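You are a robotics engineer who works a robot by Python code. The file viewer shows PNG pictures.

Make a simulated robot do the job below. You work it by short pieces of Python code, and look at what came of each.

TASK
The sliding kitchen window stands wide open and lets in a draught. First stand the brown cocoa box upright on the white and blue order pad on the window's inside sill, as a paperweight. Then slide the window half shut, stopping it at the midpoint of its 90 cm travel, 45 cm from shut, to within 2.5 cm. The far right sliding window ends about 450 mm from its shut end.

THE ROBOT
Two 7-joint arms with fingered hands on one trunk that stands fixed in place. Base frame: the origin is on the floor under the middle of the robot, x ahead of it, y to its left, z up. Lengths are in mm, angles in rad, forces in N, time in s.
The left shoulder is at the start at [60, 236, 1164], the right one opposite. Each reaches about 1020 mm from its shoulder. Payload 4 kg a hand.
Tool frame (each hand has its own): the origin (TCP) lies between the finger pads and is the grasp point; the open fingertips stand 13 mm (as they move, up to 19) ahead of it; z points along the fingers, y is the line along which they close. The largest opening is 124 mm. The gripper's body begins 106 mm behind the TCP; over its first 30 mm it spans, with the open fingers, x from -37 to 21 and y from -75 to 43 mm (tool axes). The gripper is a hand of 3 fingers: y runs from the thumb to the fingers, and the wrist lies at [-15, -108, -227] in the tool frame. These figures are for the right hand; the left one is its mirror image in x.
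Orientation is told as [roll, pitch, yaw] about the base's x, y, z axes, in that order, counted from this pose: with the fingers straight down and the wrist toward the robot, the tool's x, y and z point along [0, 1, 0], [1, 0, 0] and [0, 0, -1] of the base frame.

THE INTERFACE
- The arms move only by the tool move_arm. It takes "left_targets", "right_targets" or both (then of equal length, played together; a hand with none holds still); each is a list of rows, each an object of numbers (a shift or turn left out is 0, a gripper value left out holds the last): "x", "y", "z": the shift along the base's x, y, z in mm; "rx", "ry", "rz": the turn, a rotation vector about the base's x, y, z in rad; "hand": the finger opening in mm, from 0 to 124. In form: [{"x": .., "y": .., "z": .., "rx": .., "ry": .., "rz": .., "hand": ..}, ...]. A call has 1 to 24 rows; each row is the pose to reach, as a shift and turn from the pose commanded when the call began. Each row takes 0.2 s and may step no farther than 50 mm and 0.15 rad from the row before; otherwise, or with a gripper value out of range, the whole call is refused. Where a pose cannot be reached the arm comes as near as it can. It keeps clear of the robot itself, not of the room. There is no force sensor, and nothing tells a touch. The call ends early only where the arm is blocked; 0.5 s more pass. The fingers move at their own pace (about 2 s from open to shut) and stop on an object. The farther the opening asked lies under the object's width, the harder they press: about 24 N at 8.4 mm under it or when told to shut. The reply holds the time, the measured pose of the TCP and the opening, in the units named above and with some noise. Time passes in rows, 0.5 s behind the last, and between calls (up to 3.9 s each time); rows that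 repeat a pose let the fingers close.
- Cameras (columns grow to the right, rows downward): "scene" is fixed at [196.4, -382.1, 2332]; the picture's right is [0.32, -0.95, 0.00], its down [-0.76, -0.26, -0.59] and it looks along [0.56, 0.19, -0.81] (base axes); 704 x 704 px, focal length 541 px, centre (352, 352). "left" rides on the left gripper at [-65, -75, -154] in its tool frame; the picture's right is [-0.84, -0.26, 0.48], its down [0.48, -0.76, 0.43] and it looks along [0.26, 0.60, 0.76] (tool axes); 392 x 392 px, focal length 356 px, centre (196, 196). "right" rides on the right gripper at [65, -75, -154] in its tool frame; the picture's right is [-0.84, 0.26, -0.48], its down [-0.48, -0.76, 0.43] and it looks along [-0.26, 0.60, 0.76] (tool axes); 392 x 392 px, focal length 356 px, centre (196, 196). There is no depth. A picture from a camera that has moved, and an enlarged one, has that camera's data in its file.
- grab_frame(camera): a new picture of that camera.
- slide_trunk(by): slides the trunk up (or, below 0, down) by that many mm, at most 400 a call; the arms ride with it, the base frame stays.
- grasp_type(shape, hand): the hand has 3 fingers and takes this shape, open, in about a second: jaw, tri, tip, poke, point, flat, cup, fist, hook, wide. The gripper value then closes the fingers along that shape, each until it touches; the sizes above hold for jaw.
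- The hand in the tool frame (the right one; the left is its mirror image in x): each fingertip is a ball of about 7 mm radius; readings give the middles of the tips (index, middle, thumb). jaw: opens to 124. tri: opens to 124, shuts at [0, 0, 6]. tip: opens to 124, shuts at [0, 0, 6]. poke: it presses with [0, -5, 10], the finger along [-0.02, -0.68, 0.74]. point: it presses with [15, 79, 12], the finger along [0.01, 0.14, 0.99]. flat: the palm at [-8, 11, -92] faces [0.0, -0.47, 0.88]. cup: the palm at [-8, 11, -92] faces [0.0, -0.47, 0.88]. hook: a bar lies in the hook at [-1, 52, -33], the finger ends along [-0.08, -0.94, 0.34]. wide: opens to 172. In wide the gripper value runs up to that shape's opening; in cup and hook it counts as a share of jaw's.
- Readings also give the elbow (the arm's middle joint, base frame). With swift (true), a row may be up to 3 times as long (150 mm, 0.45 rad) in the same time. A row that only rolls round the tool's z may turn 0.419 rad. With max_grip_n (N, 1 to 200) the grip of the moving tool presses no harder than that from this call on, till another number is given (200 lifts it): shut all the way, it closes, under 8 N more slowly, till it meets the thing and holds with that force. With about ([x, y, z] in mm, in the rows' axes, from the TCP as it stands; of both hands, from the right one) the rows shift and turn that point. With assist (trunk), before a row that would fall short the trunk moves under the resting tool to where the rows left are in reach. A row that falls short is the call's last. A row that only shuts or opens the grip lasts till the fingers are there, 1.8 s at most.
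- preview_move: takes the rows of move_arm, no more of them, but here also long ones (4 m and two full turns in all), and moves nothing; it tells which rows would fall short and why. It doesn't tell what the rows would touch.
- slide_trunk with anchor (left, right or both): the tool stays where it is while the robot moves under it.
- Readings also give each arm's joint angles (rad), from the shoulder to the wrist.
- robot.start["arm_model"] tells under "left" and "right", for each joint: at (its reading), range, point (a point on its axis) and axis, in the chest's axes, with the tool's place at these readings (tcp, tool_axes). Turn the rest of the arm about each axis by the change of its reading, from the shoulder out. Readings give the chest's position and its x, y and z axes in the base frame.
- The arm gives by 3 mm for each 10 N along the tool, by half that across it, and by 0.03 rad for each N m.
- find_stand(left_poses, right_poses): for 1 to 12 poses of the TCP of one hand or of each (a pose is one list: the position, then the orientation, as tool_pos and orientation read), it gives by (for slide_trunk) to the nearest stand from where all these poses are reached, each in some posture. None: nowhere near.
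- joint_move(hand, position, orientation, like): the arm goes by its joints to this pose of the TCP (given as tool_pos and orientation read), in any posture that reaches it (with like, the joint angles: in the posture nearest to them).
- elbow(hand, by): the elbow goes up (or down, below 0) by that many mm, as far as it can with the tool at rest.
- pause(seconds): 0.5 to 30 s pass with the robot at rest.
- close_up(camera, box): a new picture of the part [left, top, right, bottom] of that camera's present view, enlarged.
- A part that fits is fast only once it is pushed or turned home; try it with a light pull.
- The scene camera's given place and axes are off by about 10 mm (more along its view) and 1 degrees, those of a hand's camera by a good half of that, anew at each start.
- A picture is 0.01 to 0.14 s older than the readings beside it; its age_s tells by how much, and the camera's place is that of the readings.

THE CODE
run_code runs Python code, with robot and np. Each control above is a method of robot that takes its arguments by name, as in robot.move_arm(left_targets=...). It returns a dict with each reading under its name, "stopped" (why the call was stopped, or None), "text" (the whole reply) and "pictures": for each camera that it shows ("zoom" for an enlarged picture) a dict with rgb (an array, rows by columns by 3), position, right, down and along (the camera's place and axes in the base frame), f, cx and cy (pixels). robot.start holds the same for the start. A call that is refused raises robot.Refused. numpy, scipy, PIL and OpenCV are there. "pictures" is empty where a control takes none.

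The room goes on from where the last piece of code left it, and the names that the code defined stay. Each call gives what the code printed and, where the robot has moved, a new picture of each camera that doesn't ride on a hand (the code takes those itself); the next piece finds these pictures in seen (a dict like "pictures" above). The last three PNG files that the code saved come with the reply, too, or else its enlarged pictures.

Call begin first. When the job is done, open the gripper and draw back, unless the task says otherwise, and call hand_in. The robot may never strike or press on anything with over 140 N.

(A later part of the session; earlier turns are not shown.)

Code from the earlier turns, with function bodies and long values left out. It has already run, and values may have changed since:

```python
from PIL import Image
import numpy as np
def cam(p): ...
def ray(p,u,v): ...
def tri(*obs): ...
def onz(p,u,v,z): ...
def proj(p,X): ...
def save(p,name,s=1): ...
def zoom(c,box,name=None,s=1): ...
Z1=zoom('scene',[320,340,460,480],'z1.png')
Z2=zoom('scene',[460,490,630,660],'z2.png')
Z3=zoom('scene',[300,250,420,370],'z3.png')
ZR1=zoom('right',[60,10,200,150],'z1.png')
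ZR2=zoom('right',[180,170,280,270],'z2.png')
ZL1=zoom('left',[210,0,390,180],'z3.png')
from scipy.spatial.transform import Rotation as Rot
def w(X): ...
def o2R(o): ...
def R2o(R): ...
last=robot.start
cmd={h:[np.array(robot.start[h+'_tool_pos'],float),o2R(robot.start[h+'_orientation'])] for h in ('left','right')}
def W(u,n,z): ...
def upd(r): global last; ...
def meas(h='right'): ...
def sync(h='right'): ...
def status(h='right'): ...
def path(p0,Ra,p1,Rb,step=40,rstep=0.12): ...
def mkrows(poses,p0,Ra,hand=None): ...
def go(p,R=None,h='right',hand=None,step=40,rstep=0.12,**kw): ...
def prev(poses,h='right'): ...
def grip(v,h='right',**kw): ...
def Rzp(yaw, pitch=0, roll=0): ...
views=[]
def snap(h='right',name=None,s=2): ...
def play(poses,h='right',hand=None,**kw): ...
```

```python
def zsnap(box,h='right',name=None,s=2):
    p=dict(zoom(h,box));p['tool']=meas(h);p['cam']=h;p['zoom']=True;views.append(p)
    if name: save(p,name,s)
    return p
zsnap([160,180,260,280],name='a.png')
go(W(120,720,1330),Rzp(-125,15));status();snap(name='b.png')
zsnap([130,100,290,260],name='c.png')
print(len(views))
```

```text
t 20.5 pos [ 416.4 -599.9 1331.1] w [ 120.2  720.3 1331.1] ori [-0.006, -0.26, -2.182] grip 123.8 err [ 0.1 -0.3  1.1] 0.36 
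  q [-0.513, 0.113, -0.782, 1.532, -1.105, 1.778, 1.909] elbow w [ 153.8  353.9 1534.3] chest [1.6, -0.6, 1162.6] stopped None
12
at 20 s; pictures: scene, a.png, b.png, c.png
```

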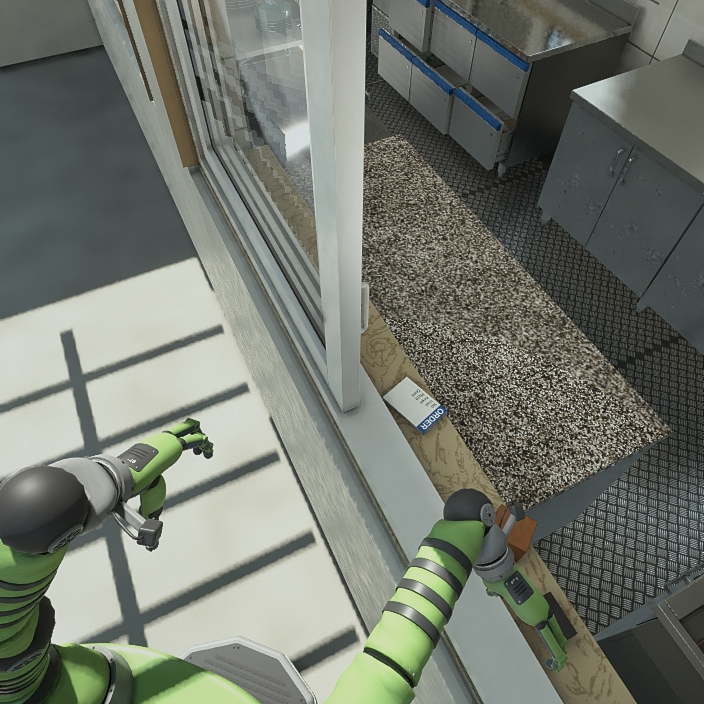

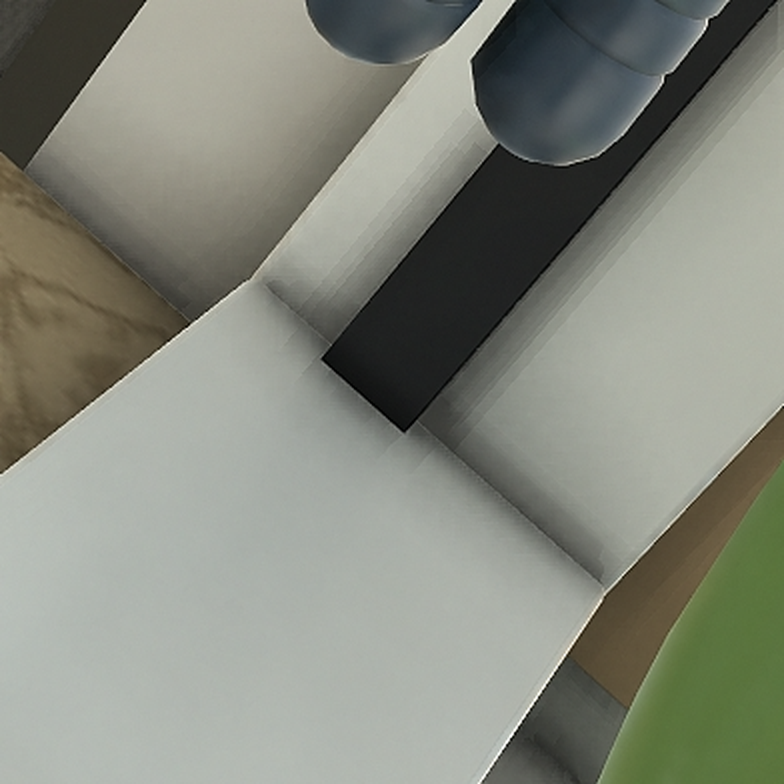

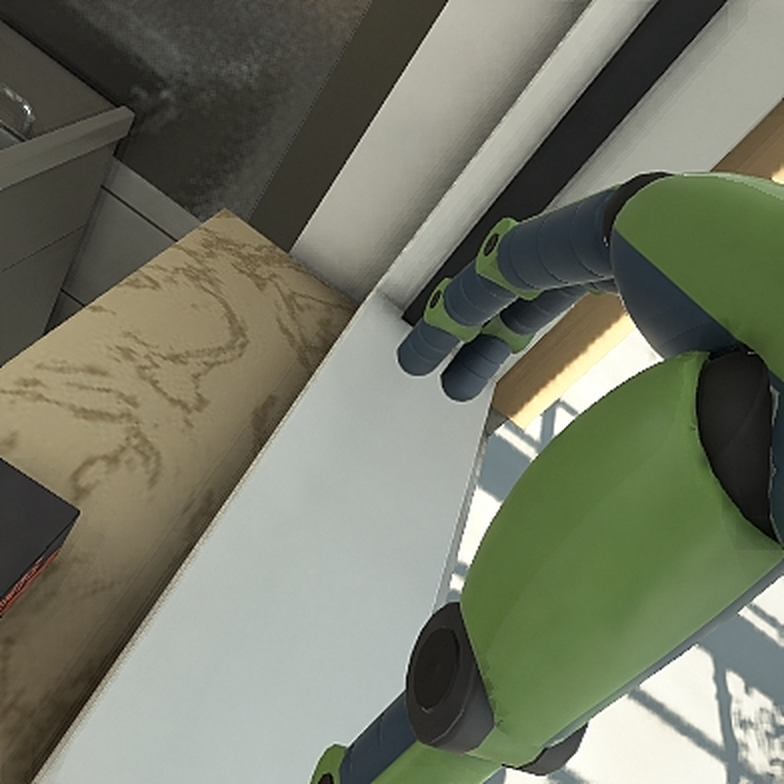

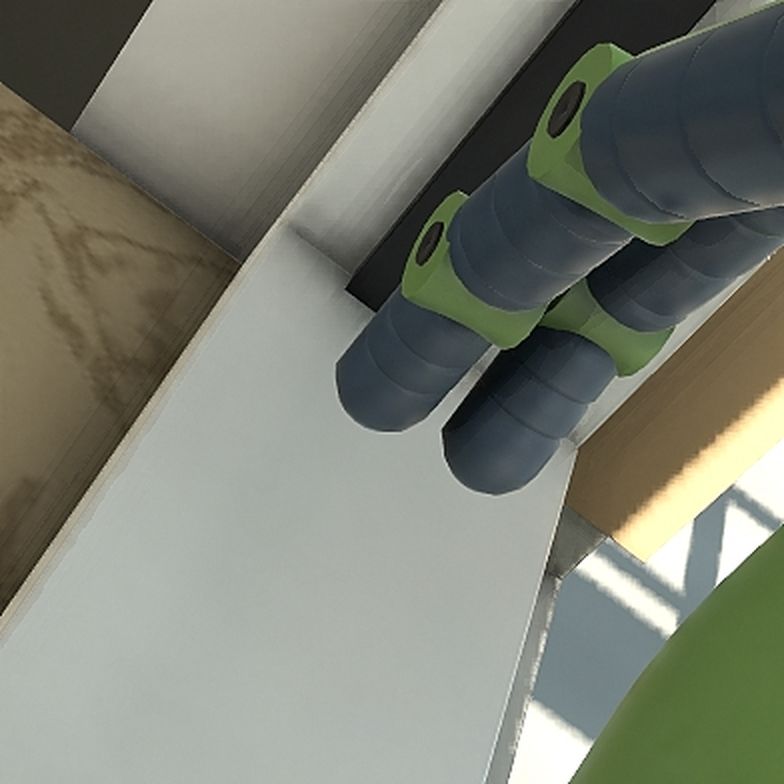

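```python
from scipy.optimize import least_squares
for z in (ZR1,ZR2): z['cam']='right'
ZL1['cam']='left'
for z in (Z1,Z2,Z3): z['cam']='scene'
OBS=[] # (picture, poseid, name,u,v)
def add(p,pid,s,**k):
    for n,(u,v) in k.items(): OBS.append((p,pid,n,u/s,v/s))
add(ZR1,0,1,pA=(248,149),pB=(344,266),pC=(277,296),st1=(62,144),st2=(113,146))
add(ZR2,0,1,b1=(163,162),b2=(279,252),b3=(317,163),c1=(80,221),c2=(189,306))
add(ZL1,100,1,pA=(197,157),pB=(338,125),pC=(341,193),st1=(158,293),st2=(172,258))
add(Z1,None,1,pA=(437,185),pB=(641,356),pC=(520,470),pD=(315,289),st1=(117,363),st2=(197,331))
add(Z2,None,1,b1=(124,178),b2=(277,256),b3=(321,133),b4=(171,58),c1=(90,222),c2=(235,301),m1=(292,468),m2=(402,646),m3=(487,595),m4=(375,420))
add(views[1],1,2,pA=(24,75),pB=(166,181),pC=(101,238),b1=(364,497),b2=(459,526),b3=(463,445),b4=(375,411),c1=(314,529),c2=(402,556))
add(views[2],2,2,b1=(122,516),b2=(215,479),b3=(166,405),b4=(68,435),c1=(85,575),c4=(38,497),m1=(284,563),m2=(378,568),m3=(369,525),m4=(286,511))
add(views[3],3,2,pA=(211,420),pB=(271,540),pC=(182,559),pD=(126,425),st2=(48,387))
add(views[4],4,2,pA=(153,615),pD=(33,602))
add(views[5],5,2,pA=(243,162),pD=(128,164),pB=(311,322),pC=(196,343),b4=(280,738))
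add(views[6],6,2,b4=(213,416),b3=(340,432),b2=(337,546),b1=(201,547),c1=(172,547),c4=(183,441))
add(views[7],7,2,b4=(18,344),b3=(120,415),b2=(24,516),m4=(209,408),m3=(308,389),m2=(332,441),m1=(232,465))
add(views[8],8,2,m3=(97,473),m2=(147,523),sc=(283,366))
add(views[9],8,2,j1=(255,279),s1=(321,359),j2=(604,595))
add(views[10],10,2,sc=(223,208),m2=(80,512))
add(views[11],10,2,j1=(286,216),s1=(345,289),j2=(577,449))
CAL={c:np.zeros(6) for c in ('scene','right','left')};PP={}
def corr(p,c=None,pp=None):
    c=CAL[p['cam']] if c is None else c
    M=np.array([p['right'],p['down'],p['along']],float).T
    M=Rot.from_matrix(M).as_matrix()
    pos=np.array(p['position'],float)+M@c[:3];M2=M@Rot.from_rotvec(c[3:]).as_matrix()
    if pp is not None:
        pos=pos+pp[:3];M2=Rot.from_rotvec(pp[3:]).as_matrix()@M2
    q=dict(p);q.update(position=pos,right=M2[:,0],down=M2[:,1],along=M2[:,2]);return q
def bundle(verbose=True):
    global PT
    names=sorted({o[2] for o in OBS});names=[n for n in names if len({o[1] for o in OBS if o[2]==n})>1]
    ob=[o for o in OBS if o[2] in names]
    pids=sorted({o[1] for o in ob if o[1] is not None})
    X0=[tri(*[(corr(o[0]),o[3],o[4]) for o in ob if o[2]==n])[0] for n in names]
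    x0=np.r_[CAL['scene'],CAL['right'],CAL['left'],np.zeros(6*len(pids)),np.ravel(X0)]
    def un(x):
        return dict(scene=x[:6],right=x[6:12],left=x[12:18]),{k:x[18+6*i:24+6*i] for i,k in enumerate(pids)},dict(zip(names,x[18+6*len(pids):].reshape(-1,3)))
    def res(x,raw=False):
        c,pp,P=un(x);out=[];cache={}
        for p,pid,n,u,v in ob:
            if id(p) not in cache: cache[id(p)]=corr(p,c[p['cam']],pp.get(pid))
            sg=max(0.5,p['f']/1500*1.0) if p['cam']=='scene' else max(0.5,p['f']/1000)
            out+=list((proj(cache[id(p)],P[n])-[u,v])/sg)
        if raw: return np.reshape(out,(-1,2))
        out+=list(c['scene']/[10,10,15,.017,.017,.017])+list(c['right']/[5,5,7,.01,.01,.01])+list(c['left']/[5,5,7,.01,.01,.01])
        for k in pids: out+=list(pp[k]/[.5,.5,.5,.002,.002,.002])
        return np.array(out)
    s=least_squares(res,x0,loss='soft_l1',x_scale='jac')
    c,pp,P=un(s.x);CAL.update(c);PP.update(pp);PT=P
    rr=res(s.x,True)
    cov=np.linalg.inv(s.jac.T@s.jac);sd=np.sqrt(np.diag(cov))
    if verbose:
        print('rms',np.sqrt((rr**2).mean()))
        for o,e in zip(ob,rr):
            if np.linalg.norm(e)>2: print('big',o[1],o[2],e)
        for k in c: print(k,c[k][:3],np.degrees(c[k][3:]).round(2).tolist())
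        for i,n in enumerate(names): print(n,P[n],'w',w(P[n]),'sd',sd[18+6*len(pids)+3*i:][:3])
bundle()
```

```text
rms 18.355794420902868
big 2 b1 [3.6 0.7]
big 2 b2 [ 0.6 -2.6]
big 2 m2 [-1.3  6.5]
big 2 m4 [-2.9 -0.7]
big 5 b4 [59.4  0.3]
big 6 b2 [-2.2 -0.9]
big 6 b1 [ 0.3 -2.7]
big 7 b4 [-107.5   91.9]
big 7 b3 [-96.4 -70.8]
big 7 b2 [  98.6 -101.3]
big 7 m1 [0.  2.9]
big 8 j1 [ 2.6 -1. ]
scene [ -2.4  15.3 -18.7] [-0.9, -0.42, 0.04]
right [ 3.4  0.2 -3.1] [-0.44, -0.31, -0.09]
left [-2.   0.1 -1.4] [-0.2, 0.05, -0.11]
b1 [ 581.5 -535.3 1224.6] w [ -43.2  789.2 1224.6] sd [1.7 1.2 3.4]
b2 [ 571.2 -613.9 1218.9] w [  19.   838.3 1218.9] sd [1.4 1.4 3.1]
b3 [ 637.7 -626.1 1219.2] w [ -20.1  893.4 1219.2] sd [1.6 1.5 3.2]
b4 [ 651.7 -548.9 1219.5] w [ -84.   847.9 1219.5] sd [1.4 1.4 3.2]
c1 [ 584.8 -535.6 1137. ] w [ -45.3  791.7 1137. ] sd [1.3 1.1 3.2]
c2 [ 570.6 -614.  1135.6] w [  19.5  838.  1135.6] sd [1.7 1.5 3.9]
c4 [ 652.5 -547.2 1140.8] w [ -85.8  847.2 1140.8] sd [1.6 1.7 4.3]
j1 [ 178.5 -883.  1173.3] w [ 488.1  757.2 1173.3] sd [11.2 11.5  9.8]
j2 [ 104.7 -787.7 1178.4] w [ 474.5  637.4 1178.4] sd [6.7 4.8 5.7]
m1 [ 493.  -647.3 1165.2] w [  98.3  807.7 1165.2] sd [1.4 1.7 3.7]
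m2 [ 431.6 -703.9 1171.8] w [ 181.9  805.4 1171.8] sd [1.5 1.6 3.5]
m3 [ 465.2 -738.7 1171.5] w [ 182.   853.8 1171.5] sd [1.6 1.8 3.5]
m4 [ 525.5 -680.4 1169.7] w [  98.1  854.1 1169.7] sd [1.5 1.7 4.1]
pA [ 945.8 -265.8 1142.3] w [-492.2  850.2 1142.3] sd [3.6 2.  5.3]
pB [ 882.5 -390.7 1138.8] w [-359.7  895.6 1138.8] sd [3.7 1.5 5.6]
pC [ 800.7 -348.8 1141.4] w [-330.4  808.5 1141.4] sd [2.8 1.4 5.2]
pD [ 863.7 -225.5 1144.9] w [-461.5  764.1 1144.9] sd [3.1 2.3 5.3]
s1 [ 177.9 -844.5 1181.6] w [ 461.7  729.1 1181.6] sd [6.9 6.7 6.5]
sc [  248.5 -1019.5  1118.8] w [ 533.2  903.8 1118.8] sd [13.4 23.6 17.1]
st1 [ 766.1 -154.4 1192.5] w [-441.1  645.1 1192.5] sd [3.5 1.9 5.6]
st2 [ 798.4 -183.  1188.7] w [-444.4  688.1 1188.7] sd [3.  1.9 5. ]
at 20 s; pictures: none, as the robot has not moved
```

```python
OBS[:]=[o for o in OBS if not((o[1]==7 and o[2][0]=='b') or (o[1]==5 and o[2]=='b4'))]
add(views[7],7,2,b3=(18,344),b2=(120,415),b1=(24,516))
for c in CAL: CAL[c]=np.zeros(6)
bundle()
```

```text
rms 0.9796048714864335
big 2 b2 [ 1.4 -2.7]
big 2 m2 [-0.2  6.6]
big 6 b1 [ 0.8 -6.5]
big 7 m1 [-0.6  3.1]
big 8 j1 [ 1.9 -1. ]
scene [  0.6   5.3 -14.9] [-1.26, -0.5, 0.02]
right [ 0.6 -1.9 -3.6] [-0.3, 0.1, -0.07]
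left [-3.5 -0.8 -2. ] [0.02, 0.15, -0.17]
b1 [ 586.3 -536.3 1224.9] w [ -45.9  793.3 1224.9] sd [1.3 1.  3. ]
b2 [ 573.3 -613.4 1224.2] w [  17.2  839.5 1224.2] sd [1.2 1.2 2.9]
b3 [ 640.5 -625.8 1223.2] w [ -22.3  895.2 1223.2] sd [1.4 1.4 3.2]
b4 [ 654.5 -548.8 1223. ] w [ -86.1  849.8 1223. ] sd [1.4 1.3 3.3]
c1 [ 587.5 -535.9 1141.3] w [ -47.1  793.8 1141.3] sd [1.2 1.  3.3]
c2 [ 573.3 -613.8 1139.9] w [  17.5  839.7 1139.9] sd [1.6 1.4 3.8]
c4 [ 654.7 -547.7 1145. ] w [ -87.   849.2 1145. ] sd [1.7 1.6 4.5]
j1 [ 183.8 -879.5 1180.6] w [ 481.9  758.3 1180.6] sd [10.4 10.6  9. ]
j2 [ 107.6 -787.6 1183.4] w [ 472.3  639.3 1183.4] sd [6.6 4.7 5.4]
m1 [ 494.9 -646.2 1172.9] w [  96.2  808.2 1172.9] sd [1.3 1.6 3.6]
m2 [ 434.1 -703.1 1178.3] w [ 179.5  806.6 1178.3] sd [1.3 1.5 3.3]
m3 [ 467.6 -737.4 1178.4] w [ 179.4  854.5 1178.4] sd [1.4 1.7 3.3]
m4 [ 527.  -678.9 1177.8] w [  96.1  854.  1177.8] sd [1.3 1.7 3.6]
pA [ 941.6 -267.4 1152. ] w [-488.1  848.5 1152. ] sd [3.5 2.1 5.1]
pB [ 877.9 -390.4 1149.9] w [-356.6  892.1 1149.9] sd [3.6 1.5 5.5]
pC [ 797.7 -349.  1151.5] w [-328.1  806.5 1151.5] sd [2.6 1.4 5. ]
pD [ 861.1 -227.3 1153.7] w [-458.4  763.6 1153.7] sd [3.1 2.5 5.3]
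s1 [ 181.2 -843.3 1187.2] w [ 458.4  730.6 1187.2] sd [6.9 6.6 6.3]
sc [  257.2 -1005.4  1133.2] w [ 517.1  899.8 1133.2] sd [13.  22.6 16.2]
st1 [ 765.2 -156.2 1199.5] w [-439.2  645.8 1199.5] sd [3.4 2.1 5.4]
st2 [ 796.8 -184.7 1196.3] w [-442.1  688.2 1196.3] sd [2.9 2.1 4.9]
at 20 s; pictures: none, as the robot has not moved
```

```python
def cv(i): return corr(views[i],pp=PP.get(i))
def tw(*o):
    x,e=tri(*o);return w(x),e
print('handle low corner',tw((cv(4),153/2,213/2),(cv(3),209/2,102/2),(corr(Z3),381,462)))
print('handle top corner',tw((cv(4),260/2,10/2),(corr(Z3),388,208)))
print('handle low root',tw((cv(4),113/2,199/2),(cv(3),184/2,99/2)))
for i,uv in [(5,(116,0)),(5,(117,780)),(6,(0,492)),(6,(320,755)),(1,(0,188)),(1,(408,668)),(2,(0,592)),(2,(418,630)),(7,(0,625)),(7,(556,433)),(8,(0,733)),(8,(388,431)),(10,(375,289)),(10,(30,784)),(3,(117,290)),(3,(142,784))]:
    print('frame inner edge',i,w(onz(cv(i),uv[0]/2,uv[1]/2,1192)))
go(W(-50,700,1450),Rzp(-45,10));
go(W(-200,760,1450),Rzp(35,35));status();snap(name='a.png');zsnap([0,0,180,180],name='b.png');print(len(views))
```

```text
handle low corner (array([-474.6,  716.1, 1446.2]), [0.3, 0.6, 0.7])
handle top corner (array([-478.9,  718.6, 1573.3]), [1.2, 1.2])
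handle low root (array([-456. ,  696.2, 1447.7]), [0.7, 0.7])
frame inner edge 5 [-565.1  747.8 1192. ]
frame inner edge 5 [ -85.1  751.9 1192. ]
frame inner edge 6 [-140.3  753.  1192. ]
frame inner edge 6 [  91.9  748.7 1192. ]
frame inner edge 1 [-369.4  747.  1192. ]
frame inner edge 1 [  63.1  753.5 1192. ]
frame inner edge 2 [-103.   750.2 1192. ]
frame inner edge 2 [ 200.3  753.9 1192. ]
frame inner edge 7 [ -64.3  752.4 1192. ]
frame inner edge 7 [ 403.5  754.8 1192. ]
frame inner edge 8 [  23.9  753.  1192. ]
frame inner edge 8 [ 462.6  754.4 1192. ]
frame inner edge 10 [ 460.9  759.1 1192. ]
frame inner edge 10 [  80.9  756.7 1192. ]
frame inner edge 3 [-595.5  746.7 1192. ]
frame inner edge 3 [-151.1  750.3 1192. ]
t 26.7 pos [ 674.4 -405.5 1448.7] w [-200.3  761.  1448.7] ori [0.0, -0.612, 0.606] grip 123.8 err [ 0.9 -0.5 -1.3] 0.29 
  q [-1.906, -0.627, -1.407, 1.216, -0.417, 0.901, -0.597] elbow w [ 253.   502.9 1399.9] chest [1.7, -1.1, 1162.2] stopped None
14
at 27 s; pictures: scene, a.png, b.png
```

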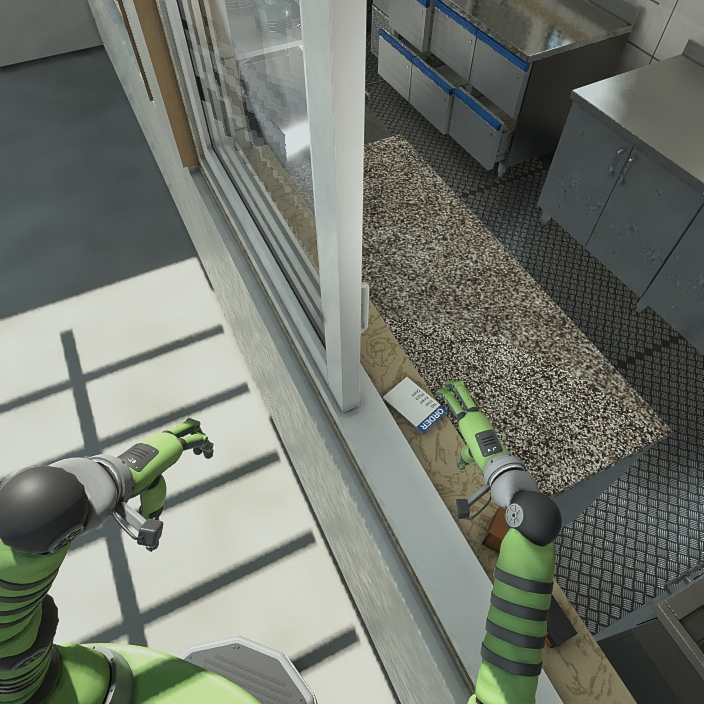

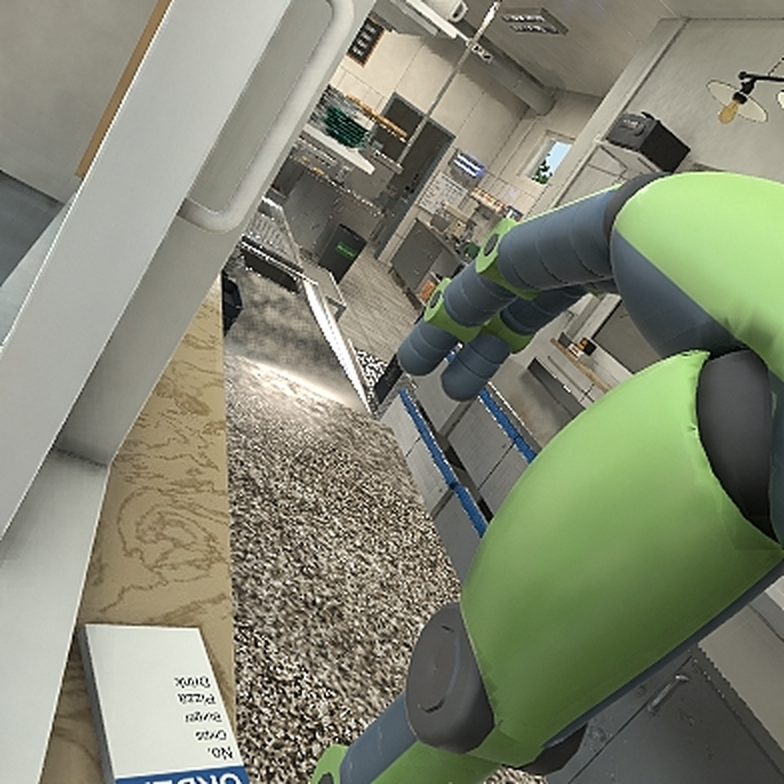

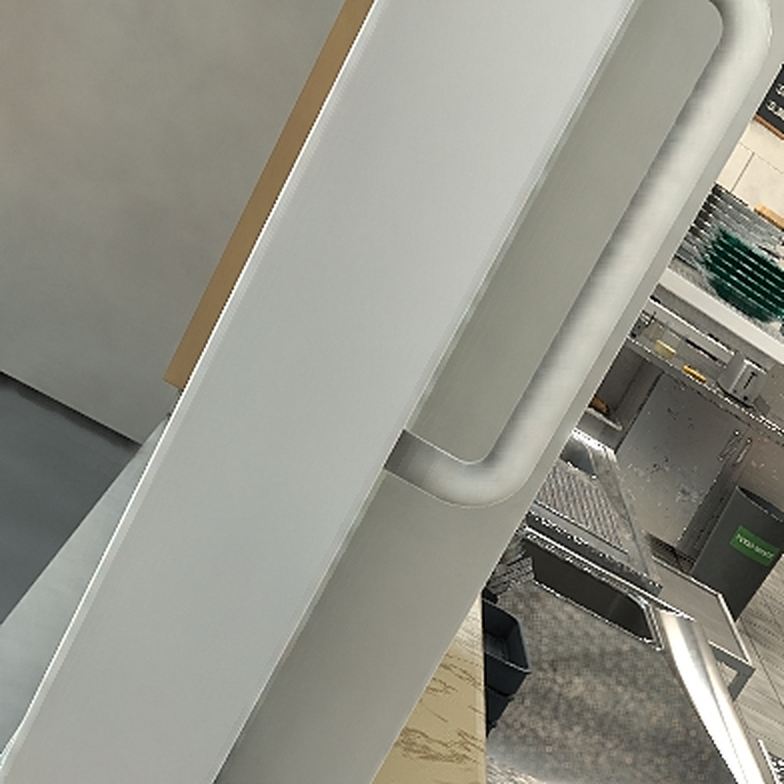

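```python
add(views[12],12,2,pA=(199,627),pD=(85,624),f1=(108,464))
add(views[4],4,2,f1=(86,455))
add(views[3],3,2,f1=(116,289))
Bc=np.mean([PT[k] for k in ('b1','b2','b3','b4')],0);Pc=np.mean([PT[k] for k in ('pA','pB','pC','pD')],0)
print(Bc,Pc)
pg=np.r_[Bc[:2],1198];pp_=np.r_[Pc[:2],1210]
def pose6(p,R): return [float(x) for x in np.r_[p,R2o(R)]]
r=robot.find_stand(right_poses=[pose6(pg,Rzp(-10)),pose6(pg+[0,0,80],Rzp(-10)),pose6(pp_,Rzp(-26.5)),pose6(pp_+[0,0,50],Rzp(-26.5))]);print(r['text'])
prev([(pg+[0,0,150],Rzp(-10)),(pg,Rzp(-10)),(pg+[0,0,70],Rzp(-10)),(pp_+[0,0,50],Rzp(-26.5)),(pp_,Rzp(-26.5))])
```

```text
[ 613.7 -581.1 1223.8] [ 869.6 -308.5 1151.8]
by: None
right hand would fall short: row 4, 5 (row 4: joint 1 at its end (1 is at the shoulder); short by 216.0 mm and 0.157 rad; another posture of the arm reaches the last pose; with assist the robot looks for a place from which the rows are in reach)
right fingertips at the last pose, as now bent (base frame): [[935.0, -332.0, 1206.0], [927.0, -348.0, 1206.0], [808.0, -277.0, 1209.0]]
at 27 s; pictures: scene
```

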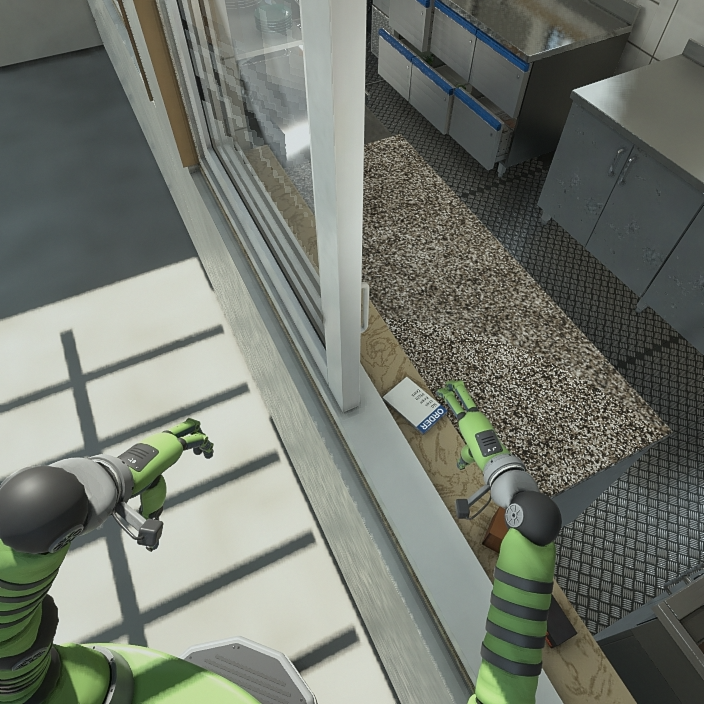

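```python
AM=robot.start['arm_model']
def fk(q,h='right',chest=None):
    m=AM[h];T=np.eye(4);pts=[]
    for i in range(7):
        a=np.array(m['axis'][i]);a=a/np.linalg.norm(a);p=np.array(m['point'][i]);R=Rot.from_rotvec(a*(q[i]-m['at'][i])).as_matrix()
        pts.append(T[:3,:3]@p+T[:3,3])
        Ti=np.eye(4);Ti[:3,:3]=R;Ti[:3,3]=p-R@p;T=T@Ti
    c=np.array(last['chest position']) if chest is None else np.array(chest)
    return T[:3,:3]@np.array(m['tcp'])+T[:3,3]+c,T[:3,:3]@np.array(m['tool_axes']).T,np.array(pts)+c
p,R,pts=fk(last['right_joint angles']);print(p,meas()[0],np.round(R-meas()[1],3).tolist(),pts)
LO,HI=np.array(AM['right']['range']).T
def ik(p,R,q0,chest=None,h='right',wq=1.0,qref=None):
    qref=np.array(q0 if qref is None else qref)
    def f(q):
        a,b,_=fk(q,h,chest);return np.r_[a-p,300*Rot.from_matrix(b@R.T).as_rotvec(),wq*(q-qref)]
    s=least_squares(f,np.clip(q0,LO+.021,HI-.021),bounds=(LO+.02,HI-.02));return s.x,np.linalg.norm(s.fun[:6])
def show(p,R,q0,dz=0):
    ch=np.array([1.5,-1,1163+dz]);q,e=ik(p,R,q0,ch);pts=fk(q,chest=ch)[2]
    print('err %.1f'%e,np.round(q,2).tolist(),'elbow',w(pts[3]),'wrist',w(pts[5]));return q
q0=[0,0.2,0,1.0,0,1.3,0]
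for dz in (0,55):
  for pit in (0,8,15):
    print(dz,pit)
    show(pg,Rzp(-10,pit),q0,dz);show(pp_,Rzp(-26.5,pit),q0,dz);show(pp_+[0,0,40],Rzp(-26.5,pit),q0,dz)
```

```text
[ 673.2 -402.7 1452.3] [ 674.4 -405.5 1448.7] [[0.0, -0.001, 0.001], [0.0, 0.0, -0.001], [-0.002, 0.001, 0.0]] [[  61.4 -176.7 1001. ]
 [  61.4 -235.5 1162.7]
 [  84.4 -330.7 1231. ]
 [ 172.9 -537.4 1399.5]
 [ 274.9 -561.5 1468.1]
 [ 502.1 -539.3 1575.9]
 [ 556.9 -501.5 1554.4]]
0 0
err 0.0 [0.36, 0.23, -0.15, 1.49, -0.02, 0.65, -0.42] elbow [ 159.3  420.2 1501.9] wrist [  40.9  765.9 1424.7]
err 0.0 [-0.19, 0.93, -0.35, 0.61, -0.36, 1.04, 0.5] elbow [-104.1  463.7 1377.1] wrist [-358.   731.  1436.7]
err 0.1 [-0.15, 1.03, -0.32, 0.28, -0.33, 1.25, 0.43] elbow [-122.1  476.5 1338.3] wrist [-357.9  731.  1476.6]
0 8
err 0.0 [0.41, 0.17, -0.12, 1.62, 0.12, 0.46, -0.57] elbow [ 175.5  401.7 1510.5] wrist [  58.7  741.2 1407.5]
err 0.0 [-0.3, 0.82, -0.47, 0.91, -0.45, 0.77, 0.64] elbow [ -88.5  433.5 1421.7] wrist [-347.9  702.2 1419.5]
err 0.0 [-0.28, 0.82, -0.42, 0.79, -0.45, 0.88, 0.59] elbow [ -87.6  437.5 1419. ] wrist [-347.9  702.2 1459.5]
0 15
err 0.0 [0.51, 0.12, -0.04, 1.73, 0.39, 0.31, -0.85] elbow [ 188.3  389.  1514.9] wrist [  73.   721.3 1389.2]
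err 0.0 [-0.44, 0.79, -0.66, 1.09, -0.48, 0.56, 0.75] elbow [ -92.5  402.3 1442.5] wrist [-339.8  679.1 1401.1]
err 0.0 [-0.39, 0.76, -0.56, 1.0, -0.53, 0.67, 0.73] elbow [ -80.7  410.2 1445.8] wrist [-339.8  679.1 1441.1]
55 0
err 0.0 [0.42, 0.27, -0.12, 1.58, 0.01, 0.52, -0.47] elbow [ 158.6  433.7 1548.3] wrist [  40.9  765.9 1424.7]
err 0.0 [-0.21, 0.91, -0.39, 0.8, -0.37, 0.88, 0.56] elbow [-101.4  459.7 1439.5] wrist [-358.   731.  1436.7]
err 0.0 [-0.19, 0.92, -0.36, 0.67, -0.37, 1.0, 0.52] elbow [-102.1  462.  1436.1] wrist [-358.   731.  1476.7]
55 8
err 0.0 [0.54, 0.21, -0.0, 1.7, 0.17, 0.33, -0.66] elbow [ 178.2  419.4 1554.7] wrist [  58.7  741.2 1407.5]
err 0.0 [-0.33, 0.84, -0.55, 1.03, -0.42, 0.64, 0.68] elbow [ -99.   428.8 1472. ] wrist [-347.9  702.3 1419.5]
err 0.0 [-0.31, 0.82, -0.49, 0.95, -0.45, 0.73, 0.65] elbow [ -90.4  432.2 1476.3] wrist [-347.9  702.3 1459.5]
55 15
err 0.0 [0.94, 0.19, 0.42, 1.8, 0.35, 0.18, -0.88] elbow [ 208.8  413.6 1551.6] wrist [  73.   721.3 1389.2]
err 0.0 [-0.5, 0.87, -0.82, 1.19, -0.32, 0.42, 0.71] elbow [-119.5  389.2 1484. ] wrist [-339.8  679.1 1401.1]
err 0.0 [-0.45, 0.81, -0.7, 1.12, -0.44, 0.52, 0.75] elbow [ -98.9  398.8 1494.9] wrist [-339.8  679.1 1441.1]
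at 27 s; pictures: none, as the robot has not moved
```

```python
r=upd(robot.slide_trunk(by=55));sync();sync('left');status()
go(W(-60,760,1450),Rzp(-10,10));status()
r=upd(robot.elbow(hand='right',by=150));status();print(r['text'][:200])
```

```text
t 28.0 pos [ 673.5 -405.2 1503.8] w [-199.9  760.2 1503.8] ori [0.004, -0.614, 0.603] grip 123.8 err [0. 0. 0.] 0.0 
  q [-1.906, -0.632, -1.401, 1.218, -0.429, 0.901, -0.59] elbow w [ 251.5  505.9 1454.6] chest [2.4, -2.3, 1217.0] stopped None
t 30.9 pos [ 572.8 -502.3 1452.6] w [ -60.   759.5 1452.6] ori [-0.003, -0.17, -0.171] grip 123.8 err [-0.4  0.4  2.6] 0.36 
  q [-1.093, -0.164, -1.134, 1.454, -0.552, 0.904, 0.059] elbow w [ 246.5  355.1 1569.1] chest [1.9, -1.9, 1217.0] stopped None
t 34.5 pos [ 572.8 -502.  1452.5] w [ -60.2  759.3 1452.5] ori [-0.003, -0.172, -0.169] grip 123.8 err [-0.4  0.7  2.5] 0.36 
  q [0.431, -0.056, 0.182, 1.454, -0.215, 0.836, -0.162] elbow w [ 201.9  321.1 1592.3] chest [2.0, -1.8, 1216.9] stopped None
time: 34.5
left_tool_pos: [355.4, -68.3, 1682.2]
left_orientation: [0.002, 0.002, 0.0]
left_gripper_width: 123.4
left_shape: jaw
left_fingertips: [[-7.4, 68.9, 5.5], [9.2, 68.8, 5.3], [-0.3, -69.3, 1.
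at 35 s; pictures: scene
```

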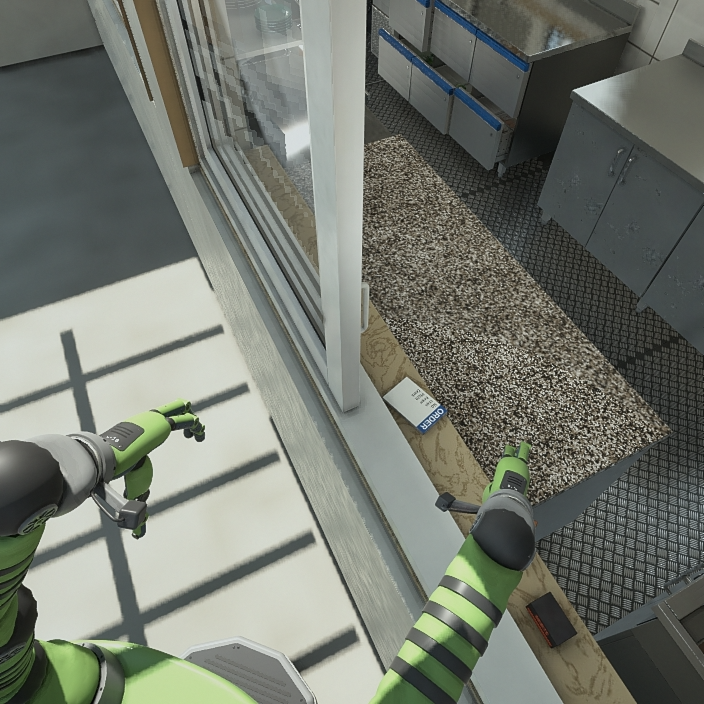

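```python
go(W(-260,800,1330),Rzp(5,0));status();snap(name='a.png');print(len(views)-1)
go(W(-330,760,1310),Rzp(-25,0));status();snap(name='b.png');print(len(views)-1)
go(np.r_[Bc[:2],1300],Rzp(-10,0));status();snap(name='c.png');print(len(views)-1)
```

```text
t 36.4 pos [ 743.3 -391.3 1331.8] w [-259.6  798.9 1331.8] ori [-0.001, 0.009, 0.089] grip 123.8 err [-1.1  0.5  1.8] 0.53 
  q [0.305, 0.468, 0.365, 1.114, -0.461, 0.956, -0.089] elbow w [  87.3  471.3 1518.9] chest [0.7, -1.8, 1216.5] stopped None
14
t 38.0 pos [ 767.3 -312.6 1311.8] w [-331.7  759.3 1311.8] ori [-0.004, 0.003, -0.437] grip 123.8 err [0.7 1.7 1.8] 0.29 
  q [-0.068, 0.522, 0.079, 1.171, -0.812, 0.997, 0.75] elbow w [  21.3  438.6 1530.6] chest [1.0, -1.5, 1216.5] stopped None
15
t 40.2 pos [ 613.4 -579.  1300.8] w [ -35.6  842.8 1300.8] ori [-0.002, 0.003, -0.177] grip 123.8 err [-0.3  2.1  0.8] 0.25 
  q [0.572, 0.204, 0.161, 1.398, -0.183, 0.78, -0.29] elbow w [ 177.9  414.5 1553.7] chest [0.6, -2.0, 1216.5] stopped None
16
at 40 s; pictures: scene, a.png, b.png, c.png
```

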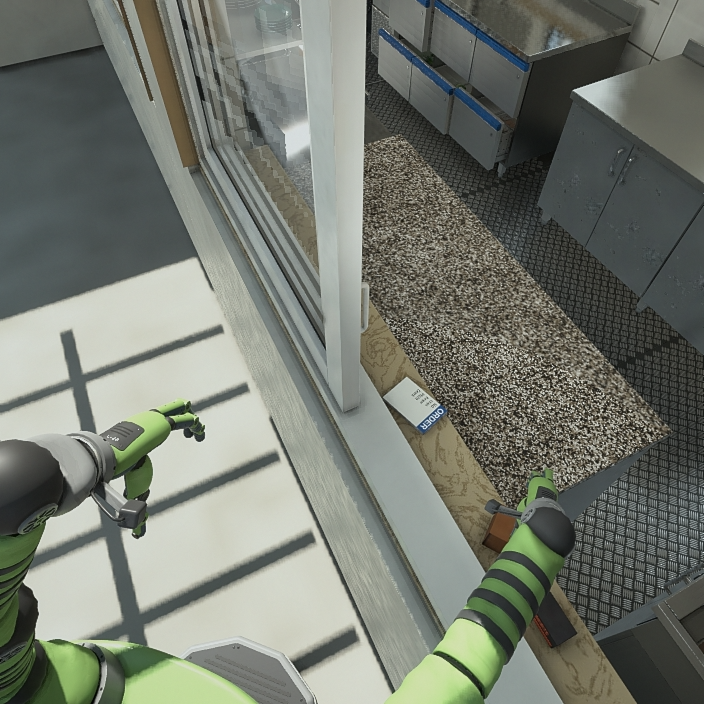

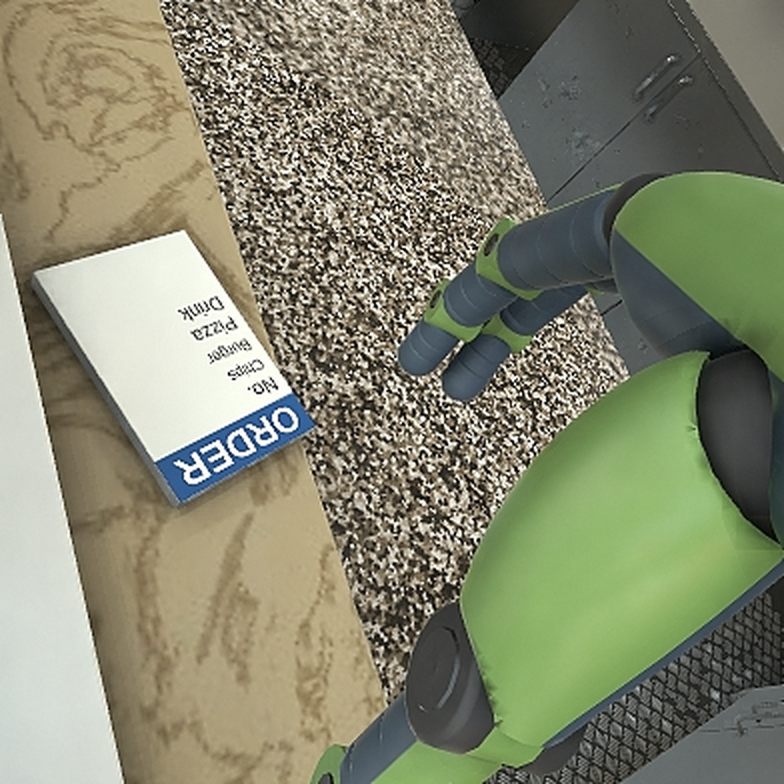

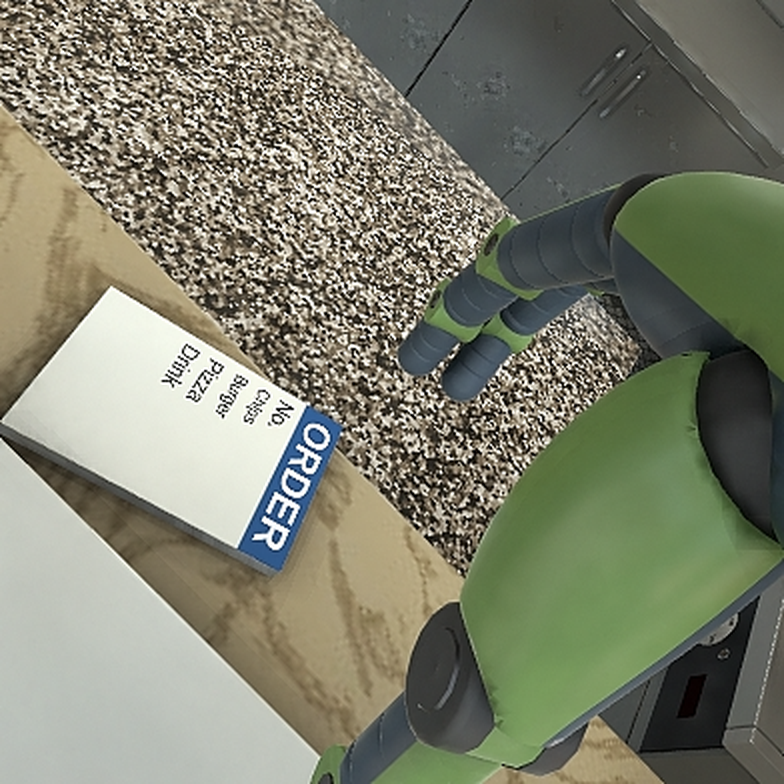

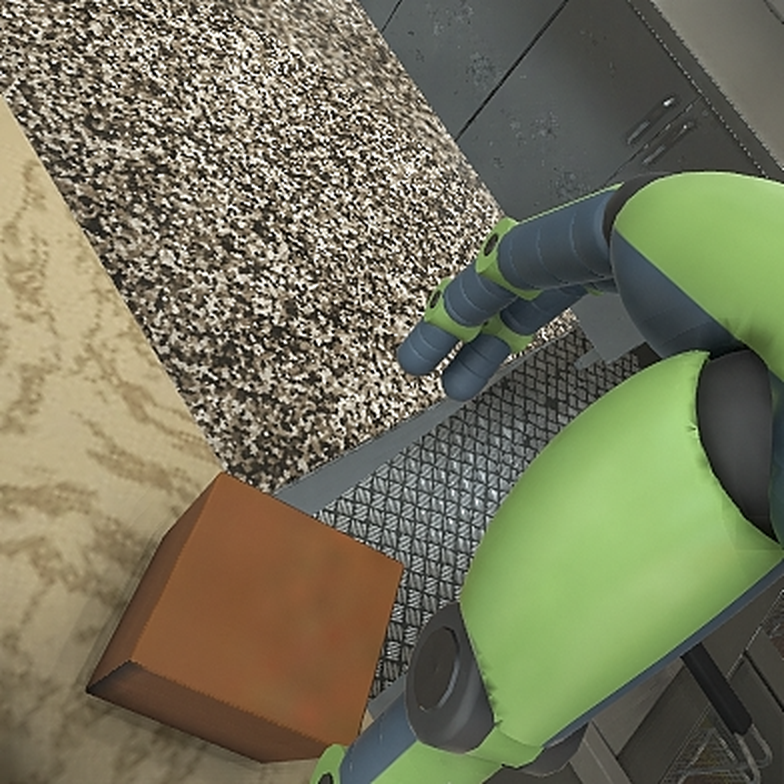

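```python
OBS[:]=[o for o in OBS if not((o[1],o[2]) in [(6,'b1'),(2,'m2'),(7,'m1'),(2,'b2')])]
add(views[14],14,2,pA=(184,230),pD=(33,272),pB=(316,425),pC=(177,503))
add(views[15],15,2,pA=(110,286),pD=(1,421),pB=(342,425),pC=(279,572))
add(views[16],16,2,b4=(220,472),b3=(404,567),b1=(132,660),c1=(85,691),c2=(263,763))
bundle()
print('pad bottom corner D',onz(corr(views[15],pp=PP[15]),0,436/2,1141))
for z in (1136,1138,1140,1142,1144): print(z,proj(corr(Z1),np.r_[PT['pD'][:2],z]),proj(corr(Z1),np.r_[PT['pC'][:2],z]),2*proj(corr(views[15],pp=PP[15]),np.r_[PT['pC'][:2],z]),proj(corr(ZL1,pp=PP[100]),np.r_[PT['pC'][:2],z]))
im=Image.fromarray(views[15]['rgb']).crop((100,250,160,310)).resize((720,720),Image.BICUBIC);im.save('a.png')
im=Image.fromarray(Z1['rgb']).crop((300,270,360,330)).resize((720,720),Image.BICUBIC);im.save('b.png')
```

```text
rms 0.5891695993432359
big 8 j1 [ 1.9 -1. ]
scene [  1.6   6.7 -16.1] [-1.17, -0.54, 0.11]
right [-0.7  0.2 -3.4] [-0.16, 0.22, -0.03]
left [-4.2  0.  -2.5] [0.03, 0.17, -0.18]
b1 [ 586.9 -537.  1222.5] w [ -45.9  794.2 1222.5] sd [0.8 0.8 2.4]
b2 [ 572.7 -613.1 1224.3] w [  17.4  838.8 1224.3] sd [1.  1.  2.5]
b3 [ 639.9 -625.8 1222.6] w [ -21.9  894.8 1222.6] sd [1.  1.2 2.6]
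b4 [ 653.7 -548.1 1223.2] w [ -86.   848.7 1223.2] sd [1.1 1.  2.6]
c1 [ 586.7 -535.7 1141.2] w [ -46.7  793.1 1141.2] sd [0.9 0.8 2.6]
c2 [ 572.3 -613.2 1140.5] w [  17.7  838.6 1140.5] sd [1.  1.  2.8]
c4 [ 654.1 -547.4 1144.9] w [ -86.7  848.5 1144.9] sd [1.3 1.5 4. ]
f1 [ 950.  -115.5 1188.1] w [-600.1  745.5 1188.1] sd [5.7 4.8 5.8]
j1 [ 183.4 -878.8 1180.9] w [ 481.6  757.6 1180.9] sd [10.4 10.6  8.7]
j2 [ 107.4 -786.8 1183.7] w [ 471.9  638.7 1183.7] sd [6.4 4.6 5.1]
m1 [ 495.2 -646.2 1169.5] w [  96.1  808.4 1169.5] sd [1.2 1.4 3.4]
m2 [ 433.5 -703.  1177. ] w [ 179.8  806.1 1177. ] sd [1.1 1.3 2.8]
m3 [ 467.  -737.2 1177.7] w [ 179.7  854.  1177.7] sd [1.2 1.5 2.8]
m4 [ 526.5 -678.8 1177.5] w [  96.3  853.6 1177.5] sd [1.1 1.4 3.1]
pA [ 942.2 -267.2 1151.1] w [-488.7  848.7 1151.1] sd [2.1 1.3 3. ]
pB [ 878.6 -390.6 1149.3] w [-357.1  892.8 1149.3] sd [1.6 1.1 2.7]
pC [ 798.  -348.7 1150.7] w [-328.5  806.5 1150.7] sd [1.2 1.  2.5]
pD [ 863.3 -226.2 1150.9] w [-460.7  764.3 1150.9] sd [1.6 1.2 2.9]
s1 [ 180.9 -842.7 1187.3] w [ 458.3  729.9 1187.3] sd [6.7 6.4 5.9]
sc [  256.7 -1004.6  1133.8] w [ 516.9  898.9 1133.8] sd [12.8 22.2 15.5]
st1 [ 766.3 -155.7 1197.6] w [-440.4  646.2 1197.6] sd [3.1 1.4 4.2]
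st2 [ 797.6 -184.3 1194.9] w [-442.9  688.5 1194.9] sd [2.3 1.3 3.4]
pad bottom corner D [ 860.8 -226.7 1141. ]
1136 [314.7 303.1] [515.7 483.3] [267.9 579.3] [342.8 203.2]
1138 [314.8 301.1] [516.1 481.5] [269.3 578.4] [342.6 201.9]
1140 [315.  299.1] [516.5 479.6] [270.8 577.4] [342.4 200.5]
1142 [315.1 297.1] [516.9 477.8] [272.3 576.5] [342.1 199.1]
1144 [315.3 295.1] [517.4 475.9] [273.8 575.5] [341.9 197.8]
at 40 s; pictures: a.png, b.png
```

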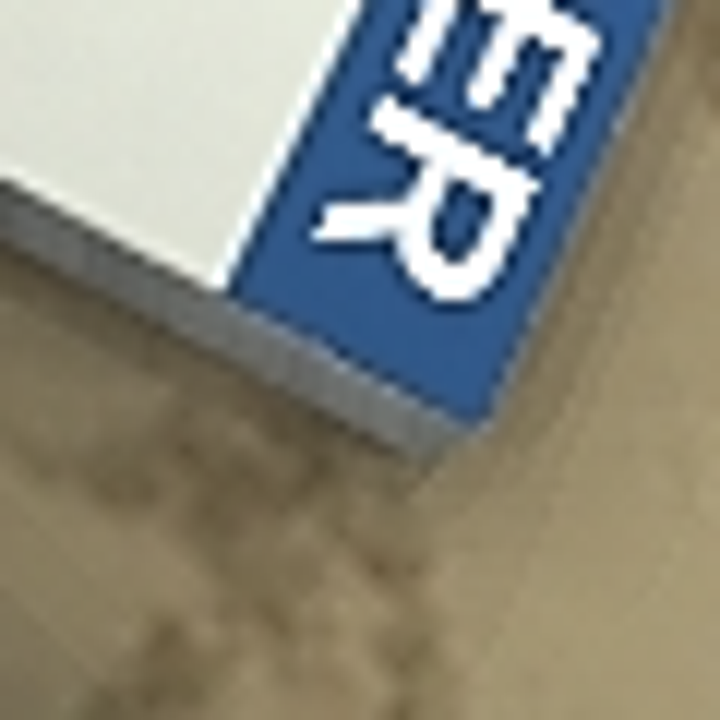

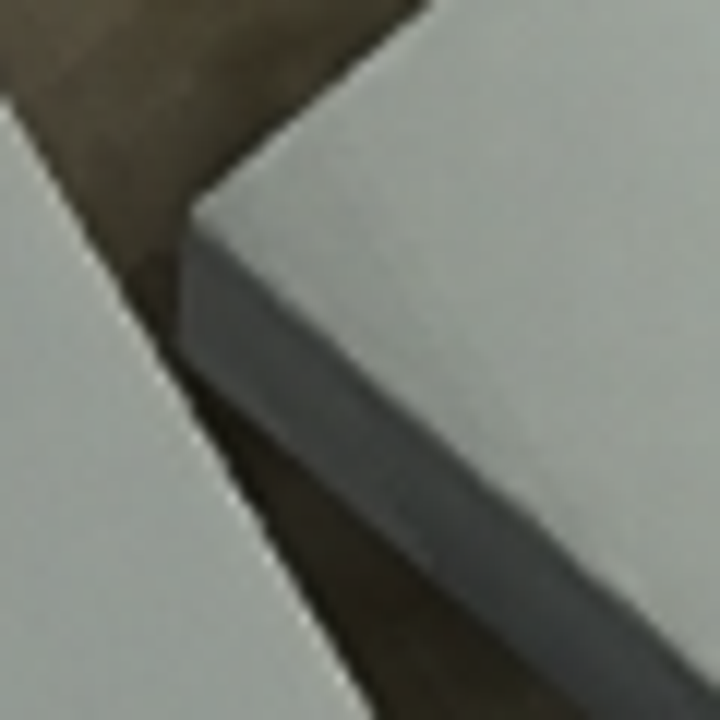

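```python
Bc=np.mean([PT[k] for k in ('b1','b2','b3','b4')],0);Pc=np.mean([PT[k] for k in ('pA','pB','pC','pD')],0)
print(Bc,Pc)
Rg=Rzp(-10.2)
go(np.r_[Bc[:2],1255],Rg,hand=110,step=25);status();snap(name='a.png')
go(np.r_[Bc[:2],1200],Rg,step=15);status();snap(name='b.png');print(last['right_fingertips'])
zoom('scene',[440,440,620,620],'c.png');
```

```text
[ 613.3 -581.  1223.2] [ 870.5 -308.2 1150.5]
t 41.2 pos [ 611.6 -579.6 1256.8] w [ -33.9  841.9 1256.8] ori [-0.002, 0.005, -0.177] grip 110.6 err [-1.7  1.4  1.8] 0.31 
  q [0.593, 0.218, 0.148, 1.492, -0.173, 0.67, -0.309] elbow w [ 178.2  416.8 1549.3] chest [0.5, -2.1, 1216.5] stopped None
t 42.6 pos [ 613.7 -580.4 1202.2] w [ -34.8  844.  1202.2] ori [-0.002, 0.005, -0.177] grip 109.5 err [0.4 0.6 2.2] 0.31 
  q [0.614, 0.257, 0.136, 1.578, -0.164, 0.541, -0.332] elbow w [ 179.6  434.4 1541.7] chest [0.6, -2.2, 1216.5] stopped None
[[7.4, 61.7, 5.0], [-9.0, 62.0, 4.7], [0.3, -62.4, 3.7]]
at 43 s; pictures: scene, a.png, b.png, c.png
```

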